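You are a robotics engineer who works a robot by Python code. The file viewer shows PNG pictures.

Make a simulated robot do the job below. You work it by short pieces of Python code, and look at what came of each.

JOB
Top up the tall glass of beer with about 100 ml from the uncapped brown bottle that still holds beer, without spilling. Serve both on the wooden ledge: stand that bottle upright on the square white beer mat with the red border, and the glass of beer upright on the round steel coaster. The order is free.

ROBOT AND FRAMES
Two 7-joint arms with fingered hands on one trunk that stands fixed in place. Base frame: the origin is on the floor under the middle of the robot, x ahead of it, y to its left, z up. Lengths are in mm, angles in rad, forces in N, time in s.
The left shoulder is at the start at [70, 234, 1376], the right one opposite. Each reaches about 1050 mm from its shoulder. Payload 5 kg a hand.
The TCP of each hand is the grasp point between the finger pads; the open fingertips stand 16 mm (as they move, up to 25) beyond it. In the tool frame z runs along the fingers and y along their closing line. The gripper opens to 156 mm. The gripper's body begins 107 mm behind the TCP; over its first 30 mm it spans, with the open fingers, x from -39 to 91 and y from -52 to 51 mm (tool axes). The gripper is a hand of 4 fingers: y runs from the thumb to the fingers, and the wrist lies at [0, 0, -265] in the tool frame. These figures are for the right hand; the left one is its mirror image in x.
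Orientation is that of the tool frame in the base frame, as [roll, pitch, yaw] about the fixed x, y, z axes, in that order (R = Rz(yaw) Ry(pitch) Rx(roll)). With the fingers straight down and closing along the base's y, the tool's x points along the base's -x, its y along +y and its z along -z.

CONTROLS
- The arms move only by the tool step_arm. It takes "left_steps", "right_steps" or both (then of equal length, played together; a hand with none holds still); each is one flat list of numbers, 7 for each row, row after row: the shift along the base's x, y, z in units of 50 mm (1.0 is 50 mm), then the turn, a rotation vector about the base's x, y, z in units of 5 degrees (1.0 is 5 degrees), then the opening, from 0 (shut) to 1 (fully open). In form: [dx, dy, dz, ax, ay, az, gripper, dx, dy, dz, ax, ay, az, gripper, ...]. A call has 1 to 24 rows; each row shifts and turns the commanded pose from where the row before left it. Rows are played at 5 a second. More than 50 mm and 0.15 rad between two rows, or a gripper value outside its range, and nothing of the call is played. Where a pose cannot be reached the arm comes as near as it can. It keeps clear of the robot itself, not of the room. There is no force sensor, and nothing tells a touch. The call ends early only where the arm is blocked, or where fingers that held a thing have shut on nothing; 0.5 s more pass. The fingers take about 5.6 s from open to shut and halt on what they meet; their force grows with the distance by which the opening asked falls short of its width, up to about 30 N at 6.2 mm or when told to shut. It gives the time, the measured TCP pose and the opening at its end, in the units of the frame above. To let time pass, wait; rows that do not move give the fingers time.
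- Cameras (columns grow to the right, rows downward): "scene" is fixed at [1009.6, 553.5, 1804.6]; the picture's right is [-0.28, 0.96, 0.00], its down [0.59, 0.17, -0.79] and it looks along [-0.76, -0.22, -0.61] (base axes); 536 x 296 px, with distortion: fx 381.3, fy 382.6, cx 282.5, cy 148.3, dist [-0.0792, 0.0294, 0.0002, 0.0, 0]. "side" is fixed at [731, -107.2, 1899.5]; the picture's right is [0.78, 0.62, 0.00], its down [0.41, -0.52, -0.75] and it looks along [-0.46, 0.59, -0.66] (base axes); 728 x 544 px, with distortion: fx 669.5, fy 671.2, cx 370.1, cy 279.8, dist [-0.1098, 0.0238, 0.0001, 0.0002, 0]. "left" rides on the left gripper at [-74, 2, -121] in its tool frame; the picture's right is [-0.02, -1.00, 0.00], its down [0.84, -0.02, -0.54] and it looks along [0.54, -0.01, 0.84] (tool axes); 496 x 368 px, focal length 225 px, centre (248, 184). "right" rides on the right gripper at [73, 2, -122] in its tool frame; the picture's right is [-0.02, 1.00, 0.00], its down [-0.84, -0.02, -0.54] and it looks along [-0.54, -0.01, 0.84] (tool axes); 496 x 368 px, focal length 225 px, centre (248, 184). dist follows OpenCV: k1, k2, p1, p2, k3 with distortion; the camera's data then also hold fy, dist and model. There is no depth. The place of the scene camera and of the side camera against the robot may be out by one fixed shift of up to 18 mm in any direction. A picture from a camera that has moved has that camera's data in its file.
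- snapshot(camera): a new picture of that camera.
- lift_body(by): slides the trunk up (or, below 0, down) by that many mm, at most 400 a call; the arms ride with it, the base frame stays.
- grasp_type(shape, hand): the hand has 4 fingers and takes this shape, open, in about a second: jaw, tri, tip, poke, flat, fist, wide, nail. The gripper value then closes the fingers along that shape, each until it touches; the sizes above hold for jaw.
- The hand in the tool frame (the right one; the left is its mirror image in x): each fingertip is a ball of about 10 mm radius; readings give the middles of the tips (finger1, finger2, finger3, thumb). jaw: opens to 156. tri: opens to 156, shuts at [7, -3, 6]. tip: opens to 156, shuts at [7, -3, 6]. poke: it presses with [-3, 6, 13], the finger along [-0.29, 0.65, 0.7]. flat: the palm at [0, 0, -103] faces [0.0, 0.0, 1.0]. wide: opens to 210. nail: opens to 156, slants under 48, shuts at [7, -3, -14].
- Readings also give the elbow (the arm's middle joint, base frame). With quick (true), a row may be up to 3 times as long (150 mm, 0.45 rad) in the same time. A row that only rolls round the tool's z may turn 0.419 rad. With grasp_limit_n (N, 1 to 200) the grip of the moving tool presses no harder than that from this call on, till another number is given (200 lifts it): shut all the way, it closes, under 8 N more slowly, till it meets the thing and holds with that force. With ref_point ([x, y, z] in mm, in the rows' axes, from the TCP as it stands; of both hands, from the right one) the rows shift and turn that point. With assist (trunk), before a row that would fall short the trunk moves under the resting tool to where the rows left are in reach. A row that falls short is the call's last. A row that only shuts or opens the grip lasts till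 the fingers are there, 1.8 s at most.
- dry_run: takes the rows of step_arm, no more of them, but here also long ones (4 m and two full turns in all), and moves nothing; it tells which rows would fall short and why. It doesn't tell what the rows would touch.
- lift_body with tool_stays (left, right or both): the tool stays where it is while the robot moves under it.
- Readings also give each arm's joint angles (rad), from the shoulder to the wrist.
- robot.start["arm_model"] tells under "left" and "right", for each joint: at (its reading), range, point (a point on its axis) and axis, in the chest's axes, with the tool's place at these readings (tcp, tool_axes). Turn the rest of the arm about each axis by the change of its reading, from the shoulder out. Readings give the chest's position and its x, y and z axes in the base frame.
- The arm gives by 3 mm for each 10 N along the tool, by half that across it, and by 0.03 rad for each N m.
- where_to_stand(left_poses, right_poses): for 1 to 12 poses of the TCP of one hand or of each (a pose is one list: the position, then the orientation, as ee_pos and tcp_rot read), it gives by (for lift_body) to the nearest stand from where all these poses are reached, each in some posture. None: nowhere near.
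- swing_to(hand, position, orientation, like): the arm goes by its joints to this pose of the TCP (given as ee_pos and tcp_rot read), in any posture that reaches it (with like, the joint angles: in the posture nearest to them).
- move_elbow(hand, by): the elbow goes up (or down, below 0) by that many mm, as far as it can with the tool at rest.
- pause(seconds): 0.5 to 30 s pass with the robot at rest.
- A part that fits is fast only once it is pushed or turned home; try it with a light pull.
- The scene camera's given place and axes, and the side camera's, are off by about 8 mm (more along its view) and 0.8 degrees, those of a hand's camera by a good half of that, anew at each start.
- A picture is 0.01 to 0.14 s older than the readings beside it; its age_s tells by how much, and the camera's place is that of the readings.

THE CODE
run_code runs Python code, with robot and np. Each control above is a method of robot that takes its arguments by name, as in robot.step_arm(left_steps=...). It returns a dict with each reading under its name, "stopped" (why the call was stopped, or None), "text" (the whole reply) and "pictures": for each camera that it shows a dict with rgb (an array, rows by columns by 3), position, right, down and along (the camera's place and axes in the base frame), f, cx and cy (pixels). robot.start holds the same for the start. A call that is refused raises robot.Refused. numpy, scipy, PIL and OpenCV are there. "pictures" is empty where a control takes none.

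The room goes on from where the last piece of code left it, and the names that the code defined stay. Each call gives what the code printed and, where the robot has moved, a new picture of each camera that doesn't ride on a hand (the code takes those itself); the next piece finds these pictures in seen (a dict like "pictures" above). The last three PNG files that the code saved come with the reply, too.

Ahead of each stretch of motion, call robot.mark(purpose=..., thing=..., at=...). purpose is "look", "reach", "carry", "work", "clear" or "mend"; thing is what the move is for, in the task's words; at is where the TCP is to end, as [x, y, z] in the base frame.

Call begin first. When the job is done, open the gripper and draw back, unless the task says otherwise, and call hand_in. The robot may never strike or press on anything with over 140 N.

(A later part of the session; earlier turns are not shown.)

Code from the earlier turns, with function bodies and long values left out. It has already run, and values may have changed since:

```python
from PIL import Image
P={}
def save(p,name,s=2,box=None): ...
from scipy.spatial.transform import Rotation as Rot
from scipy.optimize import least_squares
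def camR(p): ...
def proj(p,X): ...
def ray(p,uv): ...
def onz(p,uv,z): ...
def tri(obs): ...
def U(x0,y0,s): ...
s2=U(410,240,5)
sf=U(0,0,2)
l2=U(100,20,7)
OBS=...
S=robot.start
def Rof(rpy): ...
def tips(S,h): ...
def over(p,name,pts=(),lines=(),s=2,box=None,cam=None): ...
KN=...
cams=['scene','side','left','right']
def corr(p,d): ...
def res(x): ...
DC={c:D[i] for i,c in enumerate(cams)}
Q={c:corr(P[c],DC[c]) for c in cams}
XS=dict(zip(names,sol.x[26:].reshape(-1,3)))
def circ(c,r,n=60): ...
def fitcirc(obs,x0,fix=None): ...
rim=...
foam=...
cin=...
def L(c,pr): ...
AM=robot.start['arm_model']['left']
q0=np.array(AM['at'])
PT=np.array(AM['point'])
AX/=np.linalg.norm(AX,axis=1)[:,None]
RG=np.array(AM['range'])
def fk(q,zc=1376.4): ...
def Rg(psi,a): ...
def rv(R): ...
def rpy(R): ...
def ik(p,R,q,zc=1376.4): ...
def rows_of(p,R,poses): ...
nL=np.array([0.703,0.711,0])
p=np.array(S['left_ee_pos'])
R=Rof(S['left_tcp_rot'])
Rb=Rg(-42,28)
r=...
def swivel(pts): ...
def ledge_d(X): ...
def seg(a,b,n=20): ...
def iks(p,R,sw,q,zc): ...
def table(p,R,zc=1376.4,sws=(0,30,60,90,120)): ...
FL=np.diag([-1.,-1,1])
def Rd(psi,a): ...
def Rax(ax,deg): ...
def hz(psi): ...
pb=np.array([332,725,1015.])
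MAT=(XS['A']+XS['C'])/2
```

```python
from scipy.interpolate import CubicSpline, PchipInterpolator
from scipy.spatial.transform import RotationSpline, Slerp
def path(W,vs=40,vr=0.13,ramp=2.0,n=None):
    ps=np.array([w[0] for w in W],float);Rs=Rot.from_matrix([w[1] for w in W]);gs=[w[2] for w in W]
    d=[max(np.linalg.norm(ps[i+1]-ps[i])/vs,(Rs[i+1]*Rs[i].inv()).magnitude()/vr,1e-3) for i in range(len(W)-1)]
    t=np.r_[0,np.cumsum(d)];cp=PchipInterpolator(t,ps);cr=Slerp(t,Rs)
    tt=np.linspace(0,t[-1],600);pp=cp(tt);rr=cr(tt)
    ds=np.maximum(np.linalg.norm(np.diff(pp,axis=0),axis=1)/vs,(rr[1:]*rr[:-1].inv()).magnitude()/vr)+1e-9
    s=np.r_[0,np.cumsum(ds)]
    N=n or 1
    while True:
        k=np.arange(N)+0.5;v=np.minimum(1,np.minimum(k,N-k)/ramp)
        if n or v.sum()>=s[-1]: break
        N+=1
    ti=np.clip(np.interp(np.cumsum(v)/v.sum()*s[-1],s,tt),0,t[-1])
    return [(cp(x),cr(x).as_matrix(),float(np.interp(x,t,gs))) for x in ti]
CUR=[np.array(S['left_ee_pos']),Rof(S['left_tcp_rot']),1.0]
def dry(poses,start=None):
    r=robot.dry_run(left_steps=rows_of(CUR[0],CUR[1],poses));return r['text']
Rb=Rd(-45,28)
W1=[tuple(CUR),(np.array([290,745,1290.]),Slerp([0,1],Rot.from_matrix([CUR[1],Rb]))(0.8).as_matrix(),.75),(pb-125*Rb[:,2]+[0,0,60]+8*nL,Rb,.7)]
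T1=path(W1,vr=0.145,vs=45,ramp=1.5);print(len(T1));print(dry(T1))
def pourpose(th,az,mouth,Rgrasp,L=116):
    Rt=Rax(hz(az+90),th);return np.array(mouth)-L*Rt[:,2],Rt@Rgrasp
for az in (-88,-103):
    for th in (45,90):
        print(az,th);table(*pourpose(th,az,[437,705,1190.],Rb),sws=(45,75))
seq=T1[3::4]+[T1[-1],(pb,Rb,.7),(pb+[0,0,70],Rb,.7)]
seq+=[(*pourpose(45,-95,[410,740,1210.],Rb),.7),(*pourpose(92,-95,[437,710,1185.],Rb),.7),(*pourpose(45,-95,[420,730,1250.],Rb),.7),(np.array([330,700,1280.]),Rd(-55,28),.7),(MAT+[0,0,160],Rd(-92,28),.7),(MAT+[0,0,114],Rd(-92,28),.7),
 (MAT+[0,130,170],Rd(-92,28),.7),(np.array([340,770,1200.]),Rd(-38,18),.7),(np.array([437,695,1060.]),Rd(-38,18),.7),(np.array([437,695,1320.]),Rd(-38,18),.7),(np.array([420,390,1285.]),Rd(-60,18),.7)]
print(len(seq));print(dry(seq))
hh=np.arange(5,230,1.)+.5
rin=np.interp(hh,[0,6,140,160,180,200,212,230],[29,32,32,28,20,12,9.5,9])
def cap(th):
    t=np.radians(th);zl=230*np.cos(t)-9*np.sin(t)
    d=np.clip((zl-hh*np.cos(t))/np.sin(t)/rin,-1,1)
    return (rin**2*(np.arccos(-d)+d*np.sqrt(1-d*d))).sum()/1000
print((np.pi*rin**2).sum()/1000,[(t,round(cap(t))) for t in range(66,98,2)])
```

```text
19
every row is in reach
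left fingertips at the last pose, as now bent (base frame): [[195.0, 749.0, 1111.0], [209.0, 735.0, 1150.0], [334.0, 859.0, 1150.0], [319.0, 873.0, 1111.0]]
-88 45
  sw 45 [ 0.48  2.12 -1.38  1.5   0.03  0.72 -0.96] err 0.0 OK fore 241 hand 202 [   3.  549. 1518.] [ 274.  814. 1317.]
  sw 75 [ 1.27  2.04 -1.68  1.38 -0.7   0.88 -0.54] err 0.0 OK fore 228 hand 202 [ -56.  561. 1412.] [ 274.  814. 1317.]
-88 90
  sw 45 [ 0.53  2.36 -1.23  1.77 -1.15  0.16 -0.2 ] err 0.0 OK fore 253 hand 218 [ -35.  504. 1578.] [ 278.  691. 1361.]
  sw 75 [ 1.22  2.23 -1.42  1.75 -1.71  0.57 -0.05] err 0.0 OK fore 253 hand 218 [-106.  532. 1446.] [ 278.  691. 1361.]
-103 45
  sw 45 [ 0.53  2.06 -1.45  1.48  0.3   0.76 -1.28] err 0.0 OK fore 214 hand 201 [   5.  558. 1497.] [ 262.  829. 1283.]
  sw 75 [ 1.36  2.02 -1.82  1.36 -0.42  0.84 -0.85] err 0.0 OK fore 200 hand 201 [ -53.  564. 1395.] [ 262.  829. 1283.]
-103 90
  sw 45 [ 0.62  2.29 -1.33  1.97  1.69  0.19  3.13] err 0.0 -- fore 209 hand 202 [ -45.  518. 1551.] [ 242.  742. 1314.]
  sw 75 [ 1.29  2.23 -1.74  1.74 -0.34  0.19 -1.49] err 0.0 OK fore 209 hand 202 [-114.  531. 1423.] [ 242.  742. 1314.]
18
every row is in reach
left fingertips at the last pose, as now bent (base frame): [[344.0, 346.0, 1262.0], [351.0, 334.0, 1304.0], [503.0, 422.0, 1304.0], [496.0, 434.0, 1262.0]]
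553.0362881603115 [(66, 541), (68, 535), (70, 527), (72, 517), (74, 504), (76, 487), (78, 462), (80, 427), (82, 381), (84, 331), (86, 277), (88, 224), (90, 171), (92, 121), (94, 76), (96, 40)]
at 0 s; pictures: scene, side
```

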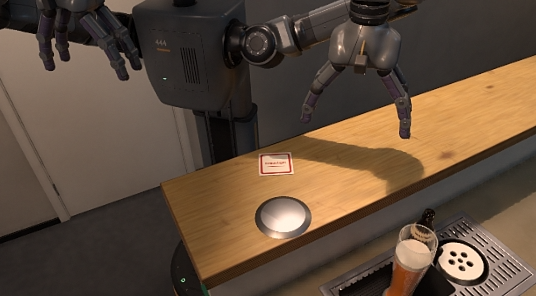

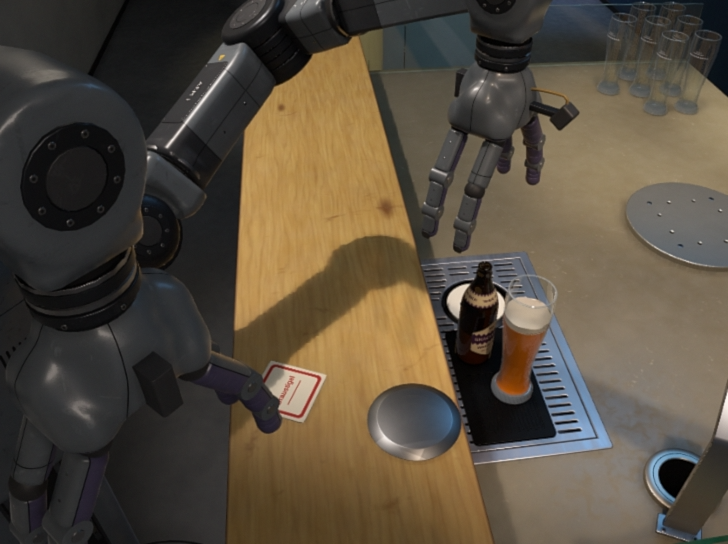

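```python
def handpts(g):
    y=10+78*g;pts=[]
    for sx in(-22,22):
        for sy in(-1,1):
            for a in seg(np.array([sx,sy*y,10.]),np.array([sx,sy*(y+6),-45.]),5): pts.append([*a,13])
            for a in seg(np.array([sx,sy*38,-105.]),np.array([sx,sy*(y+6),-45.]),5): pts.append([*a,14])
    for z in(-125,-150): pts+=[[0,-14,z,42],[0,14,z,42]]
    pts+=[[-74,0,-122,22],[0,0,-200,36],[0,0,-240,48],[0,0,-265,52]]
    return np.array(pts,float)
B0=np.array([331.5,725.,901.]);G0=np.array([437.2,696.,901.])
bprof=[(0,33),(6,35.3),(140,35.3),(160,31),(180,23),(200,15.5),(212,14),(230,13)]
gprof=[(0,39),(10,39),(20,31),(60,27),(100,29),(140,34.5),(180,39.5),(206,41),(235,41.5),(254,40.5)]
def dsolid(X,c,pr):
    pr=np.array(pr,float);h=np.arange(0,pr[-1,0]+1,2.);r=np.interp(h,pr[:,0],pr[:,1])
    rr=np.hypot(*(X[:,:2]-c[:2]).T);z=X[:,2]-c[2]
    return np.hypot(np.maximum(rr[:,None]-r,0),z[:,None]-h).min(1)
def clear(poses,B=None,G=None):
    B=B0 if B is None else B;G=G0 if G is None else G
    for p,R,g in poses:
        H=handpts(g);X=p+H[:,:3]@R.T
        print(p.round(),'g%.2f'%g,'ledge %.0f bottle %.0f glass %.0f'%((ledge_d(X)-H[:,3]).min(),(dsolid(X,B,bprof)-H[:,3]).min(),(dsolid(X,G,gprof)-H[:,3]).min()),'wrist',(p-265*R[:,2]).round(),'reach %.0f'%np.linalg.norm(p-265*R[:,2]-[70,233,1376]))
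pre=pb-105*Rb[:,2]+[0,0,60]+10*nL
W1=[tuple(CUR),(np.array([295,750,1270.]),Slerp([0,1],Rot.from_matrix([CUR[1],Rb]))(0.75).as_matrix(),.72),(pre,Rb,.68)]
T1=path(W1,vr=0.145,vs=45,ramp=1.5);clear(T1);print(dry(T1))
clear(path([W1[-1],(pb,Rb,.68)],vs=25))
for psi,az in ((-60,-120),(-70,-120),(-75,-135),(-60,-135),(-50,-125)):
    for th in (50,90):
        print(psi,az,th);table(*pourpose(th,az,[437,705,1190.],Rd(psi,28)),sws=(45,75))
```

```text
[ 409.  536. 1418.] g0.99 ledge 285 bottle 280 glass 240 wrist [ 411.  542. 1683.] reach 553
[ 397.  556. 1416.] g0.97 ledge 281 bottle 267 glass 230 wrist [ 405.  582. 1680.] reach 571
[ 386.  576. 1412.] g0.95 ledge 272 bottle 253 glass 221 wrist [ 398.  622. 1673.] reach 589
[ 376.  595. 1406.] g0.93 ledge 262 bottle 236 glass 211 wrist [ 388.  660. 1663.] reach 605
[ 365.  614. 1398.] g0.91 ledge 251 bottle 221 glass 202 wrist [ 377.  698. 1649.] reach 621
[ 356.  631. 1389.] g0.89 ledge 239 bottle 207 glass 195 wrist [ 363.  735. 1633.] reach 635
[ 347.  648. 1378.] g0.87 ledge 224 bottle 193 glass 189 wrist [ 348.  769. 1614.] reach 649
[ 338.  665. 1365.] g0.85 ledge 209 bottle 180 glass 184 wrist [ 331.  802. 1592.] reach 662
[ 330.  681. 1351.] g0.82 ledge 193 bottle 167 glass 180 wrist [ 312.  832. 1568.] reach 674
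[ 322.  696. 1336.] g0.80 ledge 177 bottle 155 glass 175 wrist [ 292.  859. 1543.] reach 685
[ 314.  711. 1321.] g0.78 ledge 161 bottle 144 glass 157 wrist [ 271.  884. 1517.] reach 695
[ 307.  725. 1304.] g0.76 ledge 145 bottle 134 glass 140 wrist [ 249.  905. 1489.] reach 705
[ 301.  738. 1286.] g0.74 ledge 130 bottle 125 glass 125 wrist [ 226.  924. 1460.] reach 713
[ 295.  751. 1268.] g0.72 ledge 115 bottle 116 glass 115 wrist [ 203.  939. 1432.] reach 720
[ 289.  763. 1244.] g0.71 ledge 95 bottle 104 glass 107 wrist [ 180.  950. 1397.] reach 726
[ 284.  774. 1213.] g0.70 ledge 71 bottle 87 glass 104 wrist [ 157.  958. 1356.] reach 730
[ 279.  785. 1176.] g0.69 ledge 49 bottle 79 glass 100 wrist [ 135.  962. 1311.] reach 735
[ 275.  795. 1137.] g0.68 ledge 40 bottle 67 glass 110 wrist [ 115.  963. 1264.] reach 740
[ 273.  798. 1124.] g0.68 ledge 37 bottle 65 glass 115 wrist [ 108.  963. 1249.] reach 742
every row is in reach
left fingertips at the last pose, as now bent (base frame): [[208.0, 738.0, 1101.0], [223.0, 723.0, 1140.0], [348.0, 848.0, 1141.0], [333.0, 862.0, 1102.0]]
[ 276.  795. 1120.] g0.68 ledge 35 bottle 61 glass 111 wrist [ 110.  960. 1244.] reach 740
[ 283.  786. 1106.] g0.68 ledge 33 bottle 53 glass 100 wrist [ 118.  951. 1230.] reach 734
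[ 293.  773. 1088.] g0.68 ledge 31 bottle 39 glass 85 wrist [ 128.  939. 1212.] reach 727
[ 303.  761. 1070.] g0.68 ledge 29 bottle 26 glass 70 wrist [ 137.  927. 1194.] reach 720
[ 312.  749. 1051.] g0.68 ledge 28 bottle 17 glass 56 wrist [ 147.  915. 1176.] reach 715
[ 322.  737. 1033.] g0.68 ledge 26 bottle 14 glass 43 wrist [ 157.  903. 1158.] reach 710
[ 330.  728. 1020.] g0.68 ledge 24 bottle 14 glass 33 wrist [ 164.  893. 1144.] reach 706
[ 332.  725. 1015.] g0.68 ledge 24 bottle 14 glass 30 wrist [ 167.  890. 1139.] reach 705
-60 -120 50
  sw 45 [ 0.35  1.95 -1.28  1.26  0.28  0.99 -1.45] err 0.0 OK fore 235 hand 234 [  44.  572. 1473.] [ 296.  866. 1285.]
  sw 75 [ 1.34  1.87 -1.81  1.15 -0.33  1.05 -1.13] err 0.0 OK fore 211 hand 234 [  -4.  578. 1386.] [ 296.  866. 1285.]
-60 -120 90
  sw 45 [ 0.55  2.17 -1.4   1.7   0.86  0.56 -2.48] err 0.0 OK fore 222 hand 221 [ -15.  542. 1524.] [ 258.  799. 1307.]
  sw 75 [ 1.3   2.1  -1.76  1.56 -0.05  0.51 -1.87] err 0.0 OK fore 215 hand 221 [ -77.  552. 1411.] [ 258.  799. 1307.]
-70 -120 50
  sw 45 [ 0.17  1.93 -1.1   1.16  0.12  1.08 -1.38] err 0.0 OK fore 263 hand 247 [  68.  572. 1475.] [ 327.  873. 1310.]
  sw 75 [ 1.18  1.8  -1.63  1.05 -0.47  1.17 -1.11] err 0.0 OK fore 235 hand 247 [  25.  583. 1393.] [ 327.  873. 1310.]
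-70 -120 90
  sw 45 [ 0.49  2.21 -1.32  1.7   0.62  0.46 -2.3 ] err 0.0 OK fore 254 hand 245 [  -9.  535. 1542.] [ 278.  787. 1340.]
  sw 75 [ 1.22  2.1  -1.62  1.53 -0.41  0.53 -1.58] err 0.0 OK fore 246 hand 245 [ -69.  554. 1426.] [ 278.  787. 1340.]
-75 -135 50
  sw 45 [-0.1   1.83 -0.88  0.99  0.24  1.28 -1.53] err 0.0 OK fore 247 hand 254 [  97.  579. 1441.] [ 343.  897. 1285.]
  sw 75 [ 1.23  1.68 -1.74  0.89 -0.29  1.33 -1.31] err 0.0 OK fore 218 hand 254 [  62.  586. 1373.] [ 343.  897. 1285.]
-75 -135 90
  sw 45 [ 0.43  2.04 -1.3   1.45  0.62  0.85 -2.35] err 0.0 OK fore 246 hand 251 [  23.  561. 1500.] [ 288.  842. 1307.]
  sw 75 [ 1.27  1.96 -1.73  1.34 -0.05  0.82 -1.96] err 0.0 OK fore 225 hand 251 [ -30.  571. 1402.] [ 288.  842. 1307.]
-60 -135 50
  sw 45 [ 0.26  1.82 -1.23  1.13  0.44  1.19 -1.57] err 0.0 OK fore 206 hand 235 [  66.  581. 1435.] [ 300.  888. 1242.]
  sw 75 [ 1.58  1.78 -2.11  1.03 -0.1   1.19 -1.32] err 0.0 OK fore 179 hand 235 [  23.  583. 1359.] [ 300.  888. 1242.]
-60 -135 90
  sw 45 [ 0.5   1.94 -1.41  1.39  0.81  1.03 -2.4 ] err 0.0 OK fore 199 hand 211 [  27.  573. 1464.] [ 272.  859. 1251.]
  sw 75 [ 1.47  1.93 -1.97  1.3   0.24  0.93 -2.1 ] err 0.0 OK fore 178 hand 211 [ -26.  573. 1373.] [ 272.  859. 1250.]
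-50 -125 50
  sw 45 [ 0.5   1.92 -1.45  1.33  0.51  0.98 -1.58] err 0.0 OK fore 192 hand 206 [  30.  575. 1457.] [ 271.  861. 1242.]
  sw 75 [ 1.51  1.91 -2.02  1.22 -0.1   0.98 -1.25] err 0.0 OK fore 171 hand 206 [ -22.  574. 1368.] [ 271.  861. 1242.]
-50 -125 90
  sw 45 [ 0.61  2.04 -1.5   1.58  0.96  0.84 -2.52] err 0.0 OK fore 181 hand 183 [  -3.  562. 1484.] [ 247.  828. 1251.]
  sw 75 [ 1.45  2.04 -1.94  1.49  0.32  0.7  -2.16] err 0.0 OK fore 168 hand 183 [ -64.  560. 1381.] [ 247.  828. 1251.]
at 0 s; pictures: scene, side
```

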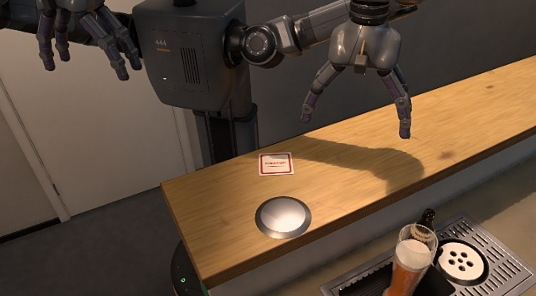

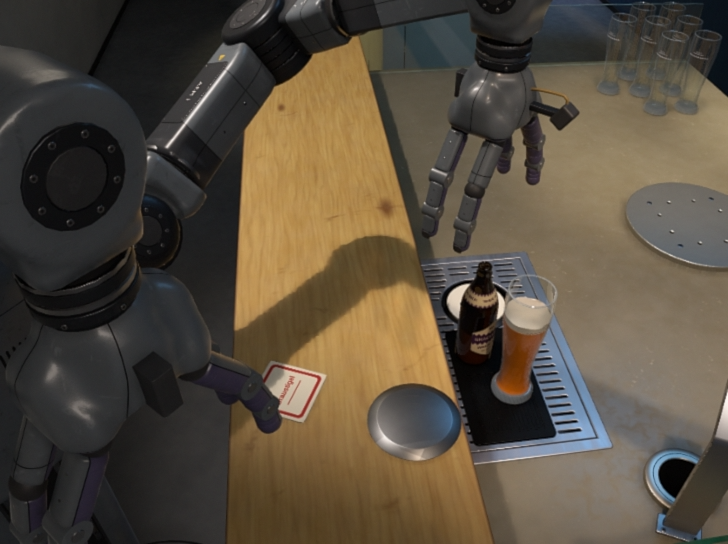

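```python
LAST={}
def show(r):
    q=np.array(r['left_joint angles']);pts=fk(q,r['chest position'][2])[2]
    print('t',r['t'],'stop',r['stopped'],'pos',r['left_ee_pos'],'err',(np.array(r['left_ee_pos'])-CUR[0]).round(1),'roterr deg',np.degrees(rv(Rof(r['left_tcp_rot'])@CUR[1].T)).round(2),'w',r['left_gripper_width'])
    print(' q',q,'elbow',r['left_elbow'],'sw %.0f'%swivel(pts),'chest',r['chest position'],'fore %.0f'%ledge_d(seg(pts[3],pts[5])).min())
    print(' tips',r['left_fingertips'])
def go(poses,quiet=False,**kw):
    for i in range(0,len(poses),24):
        ch=poses[i:i+24]
        r=robot.step_arm(left_steps=rows_of(CUR[0],CUR[1],ch),**kw)
        CUR[:]=[np.array(ch[-1][0],float),ch[-1][1],ch[-1][2]]
        LAST['r']=r
        if r['stopped']: print(r['text']);break
    if not quiet: show(r)
    return r
def snap(c):
    r=robot.snapshot(camera=c);p=r['pictures'][c]
    return corr(p,DC[c])
robot.mark(purpose='reach',thing='uncapped brown bottle',at=pb.tolist())
r=go(T1);print(r['text'])
H1=snap('left');S1=snap('side');C1=snap('scene');r_1=r
over(H1,'a.png',tips(r,'left'),lines=L(B0,bprof)+L(G0,gprof),s=2.5)
save(H1,'b.png',2.5)
```

```text
t 4.3 stop None pos [273.7, 799.7, 1122.6] err [ 0.2  2.  -1.7] roterr deg [ 0.12 -0.28 -0.07] w 107.0
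 q [ 0.803  1.852 -1.979  0.852  0.33   1.744 -0.813] elbow [11.6, 580.0, 1415.6] sw 38 chest [0.6, 0.5, 1376.2] fore 175
 tips [[-21.9, 63.1, 5.8], [22.0, 63.1, 5.7], [22.1, -62.5, 5.7], [-21.7, -62.9, 5.7]]
t: 4.3
left_ee_pos: [273.7, 799.7, 1122.6]
left_tcp_rot: [-3.131, -1.084, -0.796]
left_gripper_width: 107.0
left_shape: jaw
left_fingertips: [[-21.9, 63.1, 5.8], [22.0, 63.1, 5.7], [22.1, -62.5, 5.7], [-21.7, -62.9, 5.7]]
left_joint angles: [0.803, 1.852, -1.979, 0.852, 0.33, 1.744, -0.813]
left_elbow: [11.6, 580.0, 1415.6]
right_ee_pos: [453.7, 7.4, 1480.3]
right_tcp_rot: [-3.141, 0.0, -3.141]
right_gripper_width: 155.8
right_shape: jaw
right_fingertips: [[21.7, 86.6, 5.8], [-21.9, 86.5, 5.4], [-22.1, -87.2, 6.4], [21.8, -87.1, 5.7]]
right_joint angles: [2.082, 0.466, -1.192, 1.777, 2.206, -2.011, -0.023]
right_elbow: [347.8, -365.3, 1545.3]
left joints allow a turn about the tool's z of: [2.269, -4.014]
trunk travel left (down, up): [-761.0, 179.0]
chest position: [0.6, 0.5, 1376.2]
chest axes: [[1.0, 0.0, -0.0001], [0.0, 1.0, -0.0001], [0.0001, 0.0001, 1.0]]
at 4 s; pictures: scene, side, a.png, b.png
```

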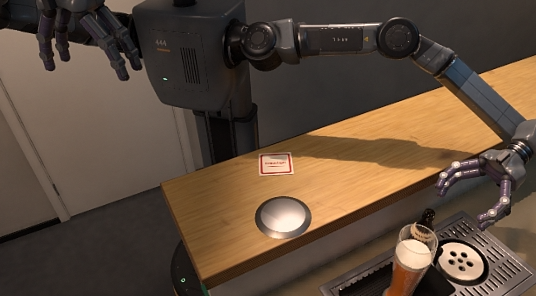

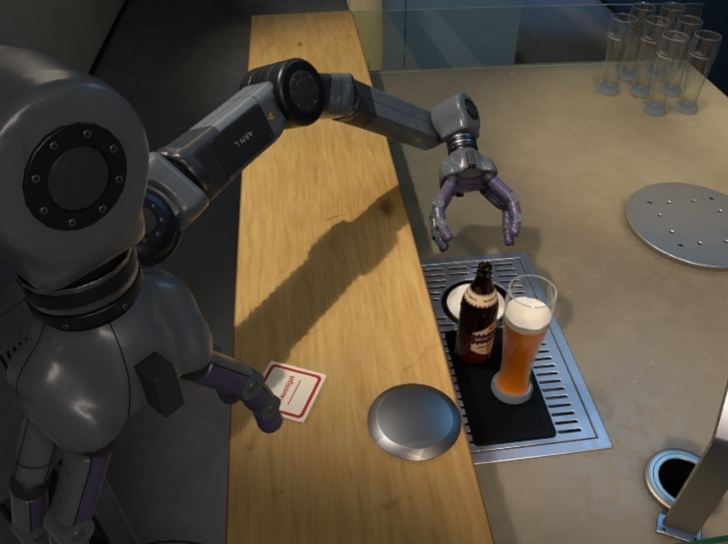

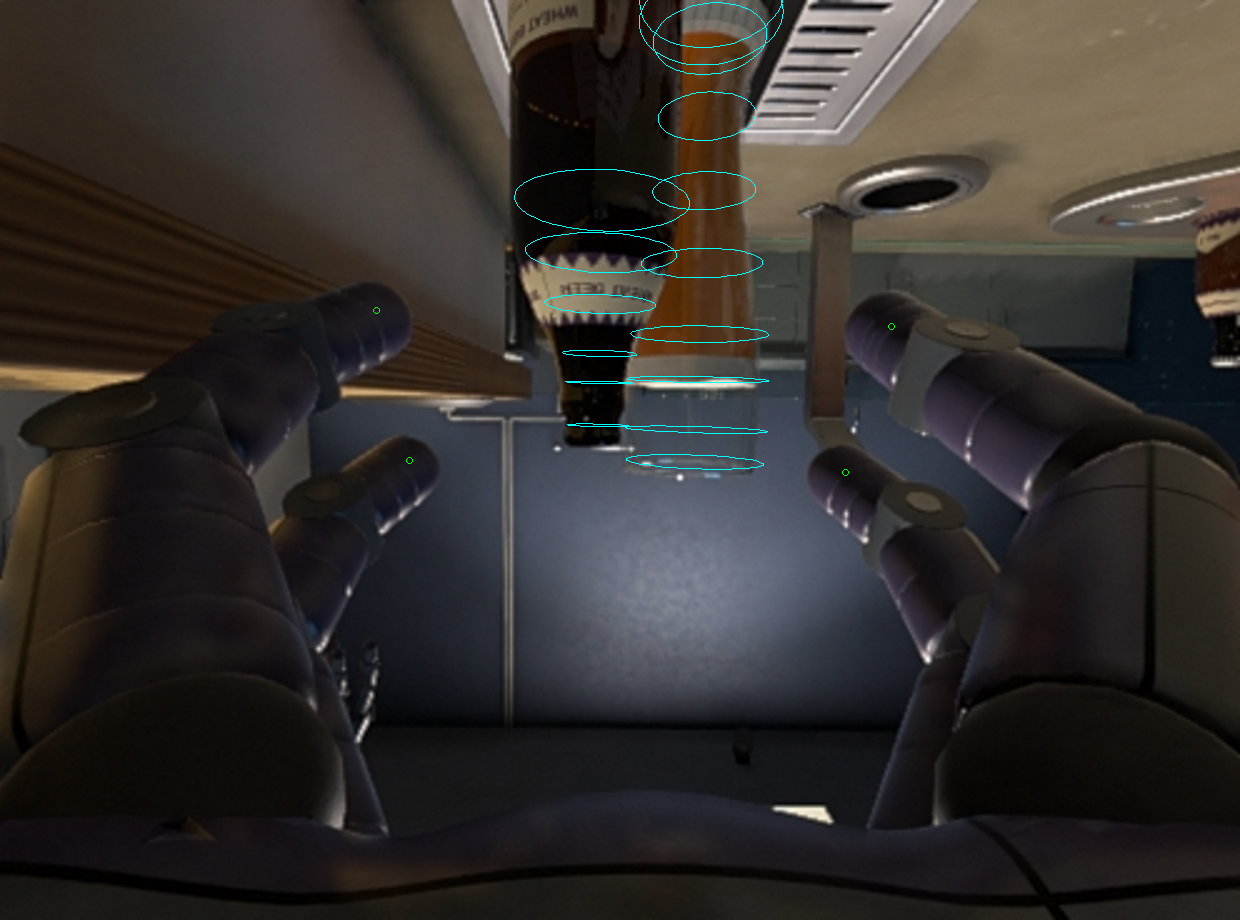

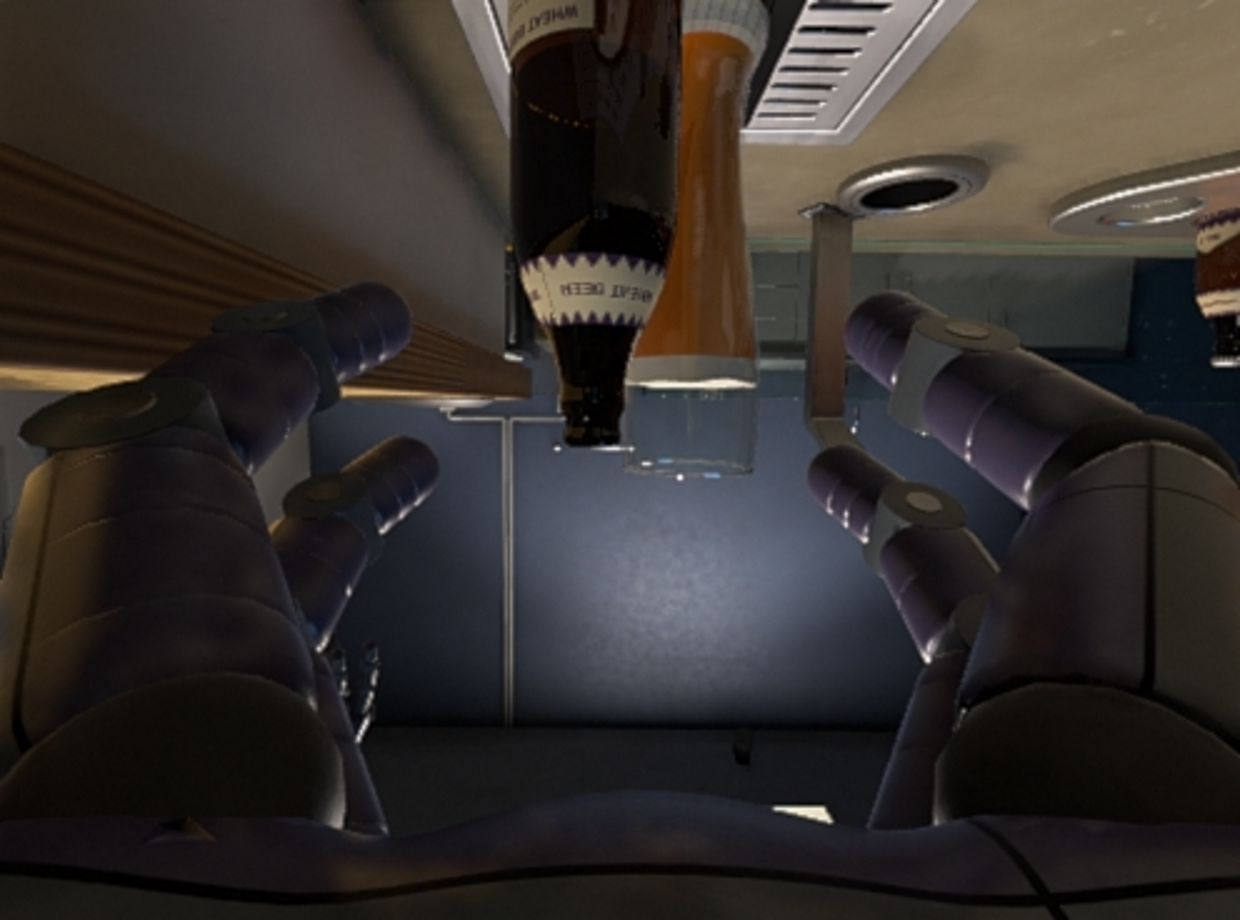

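```python
over(S1,'a.png',tips(r_1,'left'),s=8,box=(415,160,545,290))
over(C1,'b.png',tips(r_1,'left'),s=9,box=(400,140,536,250))
im=np.asarray(H1['rgb']).astype(float)[0:210,190:496]
im=255*np.clip(im/200,0,1)**0.65
Image.fromarray(im.astype(np.uint8)).resize((306*5,210*5),Image.BICUBIC).save('c.png')
print(proj(H1,[XS['T1'],XS['T1i'],XS['L2']]))
```

```text
[[346.8857502   50.51221638]
 [340.6689279   44.72748117]
 [213.64665054 157.53561902]]
at 4 s; pictures: a.png, b.png, c.png
```

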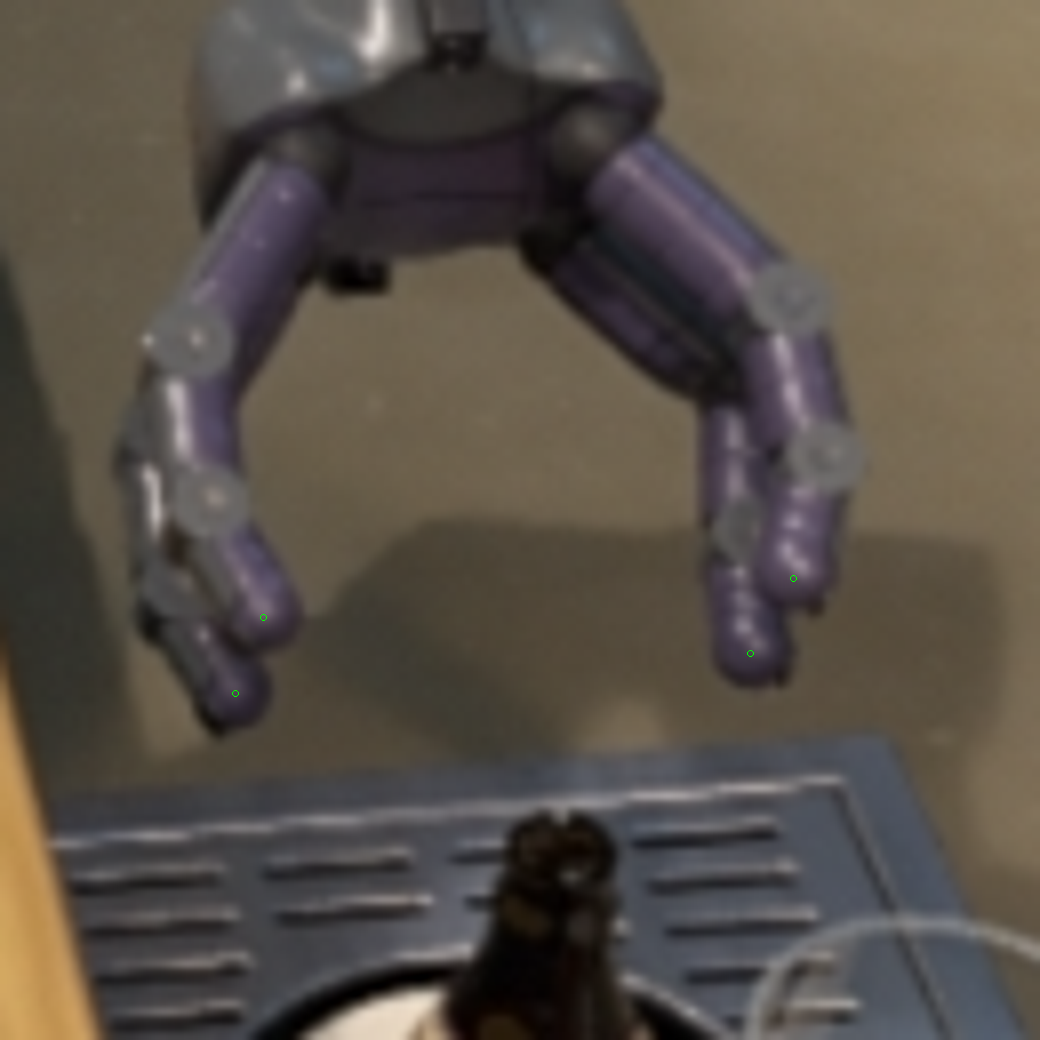

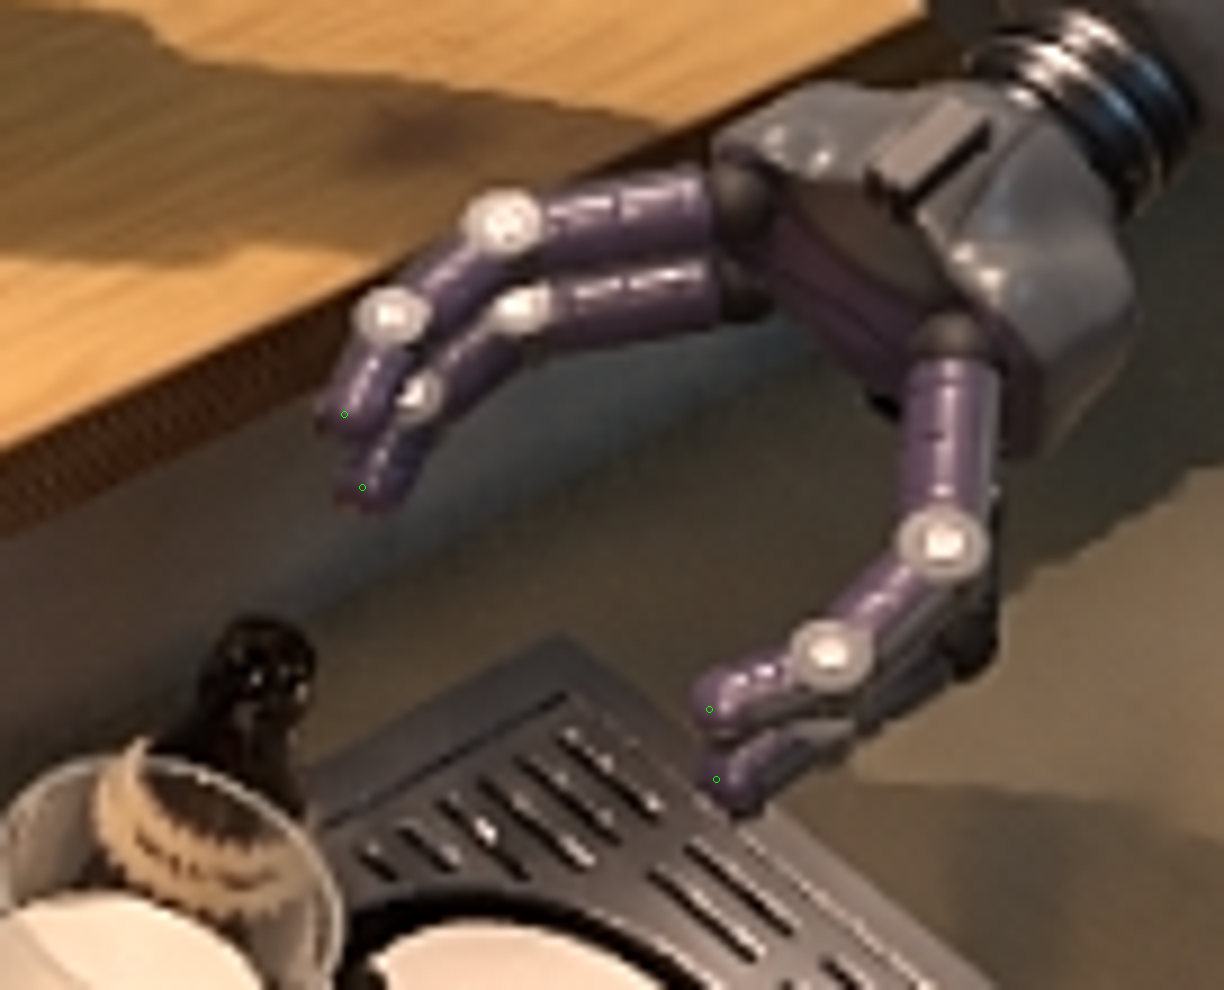

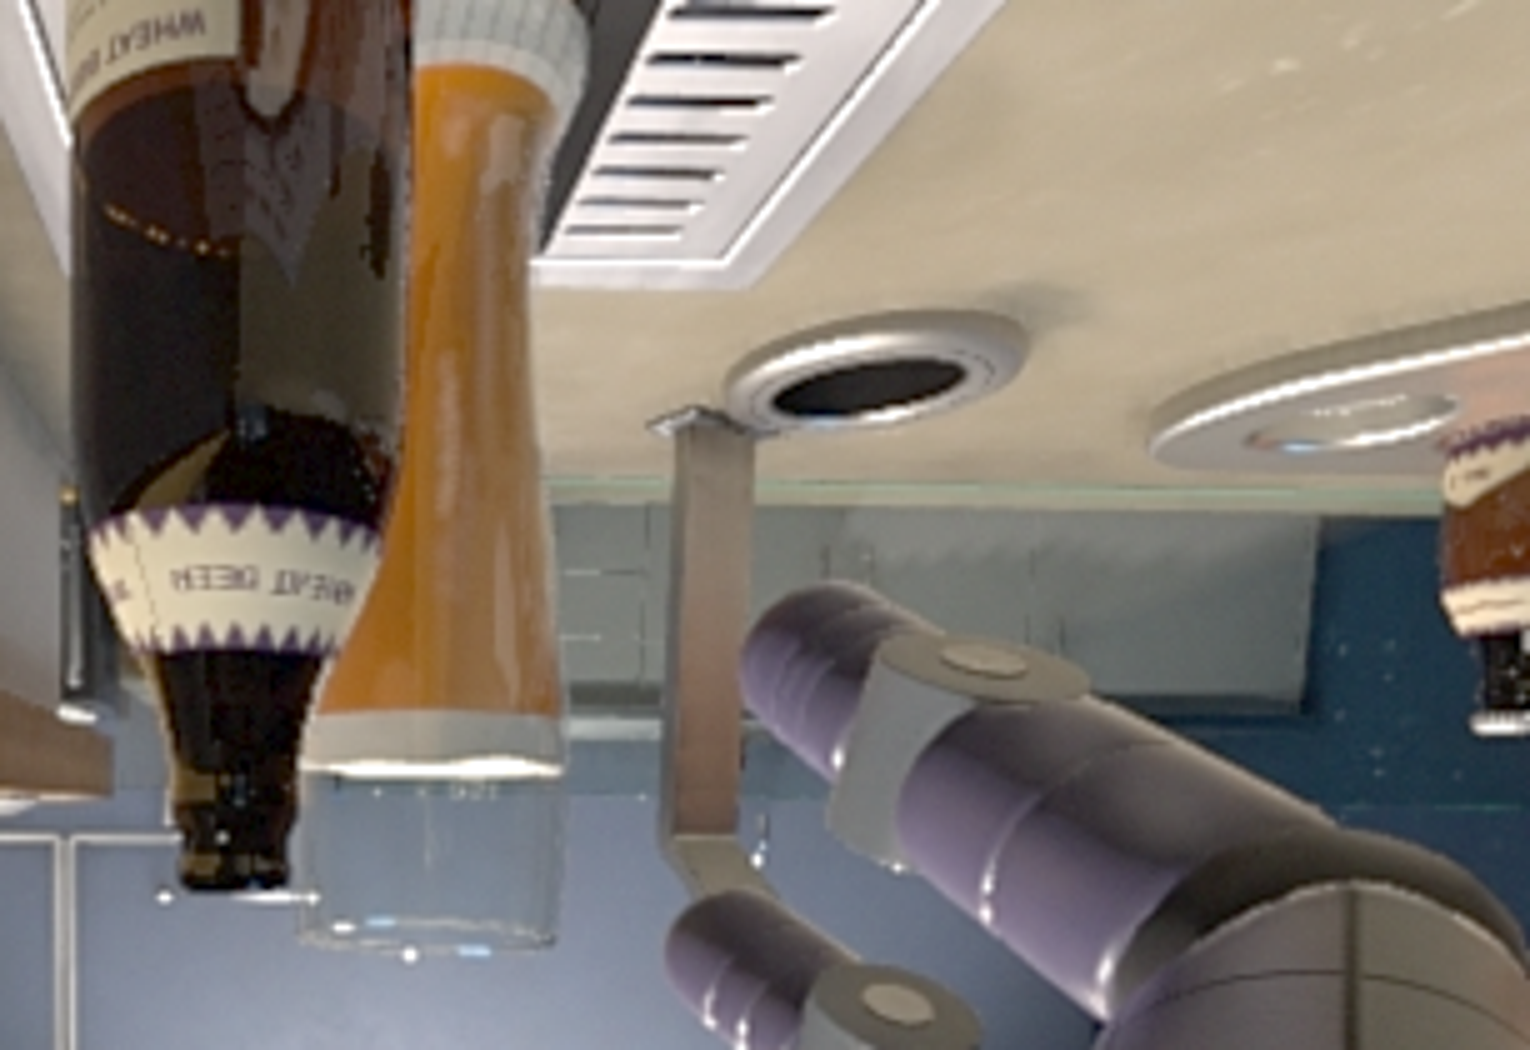

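```python
P['left1']=robot.snapshot(camera='left')['pictures']['left']
h1=U(190,0,5);sc=U(415,160,8);sd=U(400,140,9);hf=U(0,0,2.5)
OBS['mouth']['left1']=h1(235,884);OBS['rim']['left1']=h1(428,938);OBS['T1']['left1']=h1(748,289);OBS['T1i']['left1']=h1(724,261);OBS['L2']['left1']=h1(113,796)
OBS['foam']={'left1':h1(432,769),**{c:tuple(proj(Q[c],foam[0][:3])[0]) for c in('side','scene','left')}}
OBS['rim'].update({c:tuple(proj(Q[c],rim[0][:3])[0]) for c in('side','scene','left')})
OBS['coast']={c:tuple(proj(Q[c],cin[0][:3])[0]) for c in('side','scene','left','right')}
T1L=tips(r_1,'left');print(proj(S1,T1L),proj(C1,T1L),proj(H1,T1L)*2.5)
KN+=[('side',T1L[0],sc(233,693)),('side',T1L[1],sc(264,613)),('side',T1L[2],sc(798,570)),('side',T1L[3],sc(751,650)),
('scene',T1L[0],sd(374,482)),('scene',T1L[1],sd(358,404)),('scene',T1L[2],sd(727,700)),('scene',T1L[3],sd(735,778)),
('left1',T1L[0],hf(371,321)),('left1',T1L[1],hf(408,467)),('left1',T1L[2],hf(839,477)),('left1',T1L[3],hf(885,331))]
def BA():
    global DC,Q,XS
    names=list(OBS)
    X0=np.array([tri([(P[c],uv) for c,uv in OBS[k].items()]) for k in names])
    ex=[c for c in P if c.startswith('left')]
    def mk(x):
        D=x[:24].reshape(4,6);E=x[26:26+6*len(ex)].reshape(-1,6)
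        return {c:corr(P[c],D[cams.index(c.rstrip('0123456789'))]+(E[ex.index(c)] if c in ex else 0)) for c in P},D,E,x[26+6*len(ex):].reshape(-1,3)
    def res(x):
        zl,zc=x[24:26];Q,D,E,X=mk(x);r=[]
        for k,Xk in zip(names,X):
            w=0.4 if k in('knot3','knot') else 1
            for c,uv in OBS[k].items(): r+=list(w*(proj(Q[c],Xk)[0]-uv)/0.5)
            if k in('L1','L2','knot','knot2','knot3'): r.append((Xk[2]-zl)/0.7)
            if k in ('A','B','C'): r.append((Xk[2]-zl-1.5)/0.5)
            if k in('T1','T1i','T4'): r.append((Xk[2]-zc)/0.7)
        for c,Xk,uv in KN: r+=list((proj(Q[c],Xk)[0]-uv)/(1.0 if c in('scene','side') else 2.5))
        for i in range(4): r+=list(D[i,:3]/(10 if i<2 else 4))+list(D[i,3:]/(0.012 if i<2 else 0.008))
        for e in E: r+=list(e[:3]/0.7)+list(e[3:]/0.002)
        return np.array(r)
    sol=least_squares(res,np.r_[np.zeros(24),1115,900,np.zeros(6*len(ex)),X0.ravel()],x_scale='jac')
    Q,D,E,X=mk(sol.x);print(D.round(4),E.round(4),sol.x[24:26],sol.cost)
    DC={c:D[i] for i,c in enumerate(cams)};XS=dict(zip(names,X))
    for k in names: print(k,XS[k].round(1),{c:(proj(Q[c],XS[k])[0]-uv).round(1).tolist() for c,uv in OBS[k].items()})
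    print([(c,(proj(Q[c],Xk)[0]-uv).round(1).tolist()) for c,Xk,uv in KN])
np.set_printoptions(suppress=True,linewidth=160)
BA()
```

```text
[[444.39878624 246.6979555 ]
 [447.95612703 237.20781842]
 [514.22264697 232.27859509]
 [508.83120048 241.72865529]] [[440.25534138 194.17063682]
 [438.31538595 186.00244115]
 [478.79470156 218.81480091]
 [479.57600297 226.58405908]] [[376.96070241 310.88400306]
 [409.52483628 460.48728778]
 [845.41374997 472.48548846]
 [891.28586956 326.47861408]]
[[13.9197  2.6926  4.6991 -0.0045 -0.0069  0.0096]
 [ 5.3712 -5.0068  2.61   -0.0084 -0.005  -0.0011]
 [-1.397   5.1755 -2.9407 -0.0064 -0.0038  0.    ]
 [-0.7134  0.3804  3.3524 -0.0021  0.0016  0.0061]] [[-0.2986  0.6027  0.0205 -0.0006 -0.0005 -0.0007]
 [ 0.2559 -0.4442 -0.1105  0.0002  0.0003  0.0007]] [1113.78472173  901.30969409] 26.224604648979977
A [ 181.4  341.5 1115.4] {'side': [-0.2, 0.0], 'left': [-0.1, -0.0], 'scene': [0.1, 0.3]}
B [ 267.6  373.4 1115.4] {'side': [-0.0, 0.3], 'left': [-0.4, 0.1], 'scene': [-0.1, -0.1]}
C [ 299.2  286.7 1115.2] {'side': [0.0, -0.1], 'left': [-0.0, -0.1], 'scene': [-0.1, -0.2]}
L1 [ 398.5   43.2 1113.7] {'scene': [-0.4, -0.1], 'right': [0.2, -0.1]}
L2 [ 629.7  276.3 1113.6] {'scene': [0.1, 0.1], 'right': [-0.0, 0.0], 'left1': [-0.2, 0.4]}
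T1 [650.2 689.6 901.6] {'side': [-0.5, 0.3], 'right': [-0.1, 0.1], 'left1': [0.6, 0.1]}
T1i [619.9 691.3 901.2] {'side': [0.1, 0.1], 'right': [0.3, -0.1], 'left1': [-0.1, 0.0]}
T4 [449.  490.7 901.1] {'left': [0.4, -0.4], 'scene': [0.5, -0.4]}
mouth [ 335.5  719.4 1136.2] {'side': [0.0, -0.3], 'scene': [-0.2, -0.3], 'left': [0.2, -0.1], 'left1': [0.2, -0.2]}
rins [258.6 858.7 896.4] {'scene': [-0.1, 0.0], 'left': [-0.1, 0.0]}
knot [  74.4  774.5 1113.8] {'side': [0.9, 1.0], 'scene': [0.3, 0.7], 'left': [0.5, 2.4]}
knot2 [-393.8  951.6 1113.8] {'side': [0.0, 0.1], 'scene': [0.0, -0.1]}
knot3 [ 476.4  260.2 1113.7] {'side': [-0.4, -1.9], 'scene': [-0.9, 1.2], 'right': [-1.2, 0.7]}
rim [ 439.5  691.9 1157.8] {'side': [0.4, 0.0], 'scene': [0.0, -0.2], 'left': [-0.1, 0.1], 'left1': [-0.3, -0.2]}
coast [ 421.2  388.9 1123.5] {'side': [0.1, -0.1], 'scene': [-0.1, 0.0], 'left': [-0.0, 0.0], 'right': [-0.1, -0.1]}
foam [ 439.7  691.7 1107. ] {'left1': [-0.3, -0.1], 'side': [0.4, -0.0], 'scene': [-0.0, -0.1], 'left': [-0.1, 0.1]}
[('side', [-1.2, -0.2]), ('side', [-0.5, 0.2]), ('side', [0.1, -1.3]), ('side', [-0.5, -0.9]), ('side', [0.7, 1.2]), ('scene', [0.9, -0.4]), ('scene', [0.7, -0.2]), ('scene', [-0.6, -0.1]), ('scene', [-0.4, -0.2]), ('scene', [0.6, 0.3]), ('scene', [0.6, 0.2]), ('left', [-0.5, 1.7]), ('left', [-1.3, -0.3]), ('left', [-0.8, 0.6]), ('left', [0.8, 1.8]), ('right', [-0.2, 0.7]), ('right', [-0.1, -0.1]), ('right', [0.4, -0.8]), ('right', [-0.5, 0.2]), ('side', [0.3, -0.3]), ('side', [-0.1, 0.2]), ('side', [-0.6, 0.7]), ('side', [-0.1, 0.1]), ('scene', [0.1, 0.7]), ('scene', [-0.1, 1.2]), ('scene', [-0.2, 1.1]), ('scene', [-0.3, 0.3]), ('left1', [0.9, -0.8]), ('left1', [-0.6, 0.3]), ('left1', [1.3, -0.2]), ('left1', [0.6, 0.1])]
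at 4 s; pictures: none, as the robot has not moved
```

```python
B0=np.array([335.5,719.4,906.]);G0=np.array([439.6,691.8,906.])
def sil(p,uv,c):
    d=ray(p,uv);o=p['position'];t=((c-o)[:2]@d[:2])/(d[:2]@d[:2]);X=o+t*d;return round(X[2],1),round(np.hypot(*(X-c)[:2]),1)
Hq=Q['left1']
print('bottle',[sil(Hq,h1(*a),B0) for a in [(70,200),(412,200),(76,420),(402,420),(90,545),(382,550),(135,655),(335,660),(165,740),(305,740),(175,830),(296,830),(180,875),(290,875)]])
print('glass',[sil(Hq,h1(*a),G0) for a in [(590,40),(555,130),(532,220),(530,300),(538,450),(553,600),(565,712),(566,770),(563,860),(556,938),(300,935)]])
def oncyl(p,uv,c,r,far=False):
    d=ray(p,uv);o=p['position']-c;a=d[:2]@d[:2];b=o[:2]@d[:2];cc=o[:2]@o[:2]-r*r;t=(-b+(1 if far else -1)*np.sqrt(max(b*b-a*cc,0)))/a;return (p['position']+t*d)[2]
print('bottle level',oncyl(Hq,h1(215,88),B0,32),oncyl(Hq,h1(215,251),B0,32,True),oncyl(Q['side'],(445+200/9,250+760/9),B0,32))
print('beer level',oncyl(Hq,h1(440,710),G0,39),oncyl(Q['side'],s2(595,476),G0,39),'foam',oncyl(Hq,h1(440,760),G0,39.3),oncyl(Hq,h1(440,779),G0,39.3,True))
print('base',fitcirc([(Q['side'],[s2(*a) for a in [(406,735),(440,795),(515,823),(590,800),(616,750)]]),
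 (Q['left'],[l2(*a) for a in [(560,120),(650,165),(693,265),(665,350),(600,381)]])],[439,692,906,38],fix={0:G0[0],1:G0[1]}))
over(Q['side'],'a.png',lines=L(B0,bprof)+L(G0,gprof[:2]),s=7,box=(440,250,570,415))
for uv in [sf(718,75),sf(842,525),sf(985,1080)]: X=onz(Q['side'],uv,1113.8);print(X.round(),X@nL)
```

```text
bottle [(np.float64(998.7), np.float64(35.3)), (np.float64(995.8), np.float64(34.6)), (np.float64(1041.2), np.float64(34.3)), (np.float64(1039.0), np.float64(33.6)), (np.float64(1065.9), np.float64(31.5)), (np.float64(1065.2), np.float64(30.1)), (np.float64(1087.9), np.float64(22.1)), (np.float64(1088.0), np.float64(20.6)), (np.float64(1105.6), np.float64(15.7)), (np.float64(1105.0), np.float64(14.5)), (np.float64(1124.8), np.float64(13.5)), (np.float64(1124.4), np.float64(12.9)), (np.float64(1134.6), np.float64(12.3)), (np.float64(1134.2), np.float64(11.7))]
glass [(np.float64(908.5), np.float64(38.1)), (np.float64(930.3), np.float64(29.6)), (np.float64(953.4), np.float64(24.2)), (np.float64(975.0), np.float64(24.4)), (np.float64(1016.3), np.float64(28.1)), (np.float64(1058.6), np.float64(33.8)), (np.float64(1090.5), np.float64(38.4)), (np.float64(1107.2), np.float64(39.3)), (np.float64(1133.4), np.float64(39.5)), (np.float64(1156.5), np.float64(38.3)), (np.float64(1157.8), np.float64(38.3))]
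bottle level 992.0596244185533 990.2900331690275 988.670440987309
beer level 1093.2054654343797 1092.8371914964987 foam 1106.279241571754 1108.9406461598073
base (array([439.61663066, 691.82586178, 908.65767584,  39.8997777 ]), np.float64(0.573664418221802))
[-523. 1418. 1114.] 640.5872127751209
[ 227.  679. 1114.] 642.2916212895082
[ 605.  301. 1114.] 639.4580747605856
at 4 s; pictures: a.png
```

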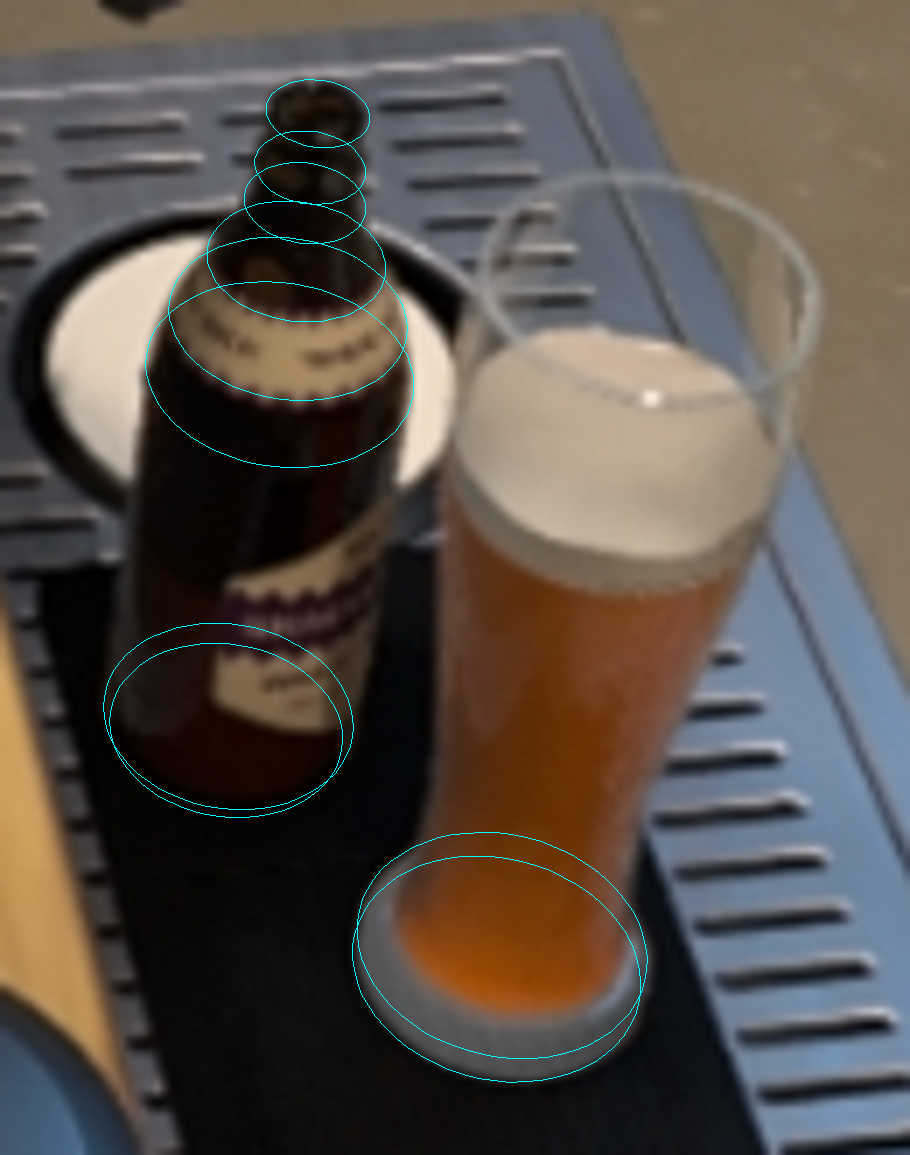

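```python
B0[2]=G0[2]=907;ZL=1113.8
bprof=[(0,33),(6,35),(132,34.5),(158,31),(181,21.5),(198,15.2),(217,13.5),(229,13)]
gprof=[(0,39),(8,39),(23,30),(46,25),(68,25),(109,29),(152,35),(183,39.5),(200,40.5),(226,40.5),(251,39.5)]
AB=22
Rb=Rd(-45,AB);pb=np.array([335.5,719.4,1013.])+1.5*hz(-45)
table(pb,Rb,sws=(30,45,60))
T2=path([tuple(CUR),(pb-40*hz(-45)+[0,0,28]+2*nL,Rb,.68),(pb,Rb,.68)],vs=25)
clear(T2);print(dry(T2))
```

```text
sw 30 [ 0.75  1.74 -2.02  1.09  0.49  1.54 -0.98] err 0.0 OK fore 72 hand 105 [  39.  585. 1389.] [ 163.  892. 1112.]
  sw 45 [ 1.37  1.8  -2.43  1.04  0.26  1.51 -0.87] err 0.0 OK fore 64 hand 105 [   6.  580. 1364.] [ 163.  892. 1112.]
  sw 60 [ 1.74  1.9  -2.58  1.    0.03  1.51 -0.76] err 0.0 -- fore 56 hand 105 [ -20.  572. 1333.] [ 163.  892. 1112.]
[ 275.  796. 1119.] g0.68 ledge 35 bottle 68 glass 119 wrist [ 109.  962. 1243.] reach 742
[ 279.  789. 1105.] g0.68 ledge 32 bottle 61 glass 111 wrist [ 111.  956. 1224.] reach 740
[ 285.  779. 1086.] g0.68 ledge 30 bottle 48 glass 100 wrist [ 116.  948. 1201.] reach 738
[ 293.  769. 1069.] g0.68 ledge 28 bottle 35 glass 88 wrist [ 122.  940. 1178.] reach 736
[ 302.  757. 1053.] g0.68 ledge 26 bottle 24 glass 76 wrist [ 130.  930. 1156.] reach 733
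[ 312.  745. 1037.] g0.68 ledge 24 bottle 18 glass 63 wrist [ 138.  919. 1137.] reach 730
[ 324.  732. 1024.] g0.68 ledge 23 bottle 15 glass 47 wrist [ 150.  906. 1124.] reach 723
[ 333.  722. 1016.] g0.68 ledge 23 bottle 15 glass 35 wrist [ 160.  896. 1115.] reach 718
[ 337.  718. 1013.] g0.68 ledge 23 bottle 15 glass 30 wrist [ 163.  892. 1112.] reach 716
every row is in reach
left fingertips at the last pose, as now bent (base frame): [[291.0, 675.0, 990.0], [302.0, 663.0, 1031.0], [392.0, 752.0, 1031.0], [380.0, 764.0, 990.0]]
at 4 s; pictures: scene, side
```

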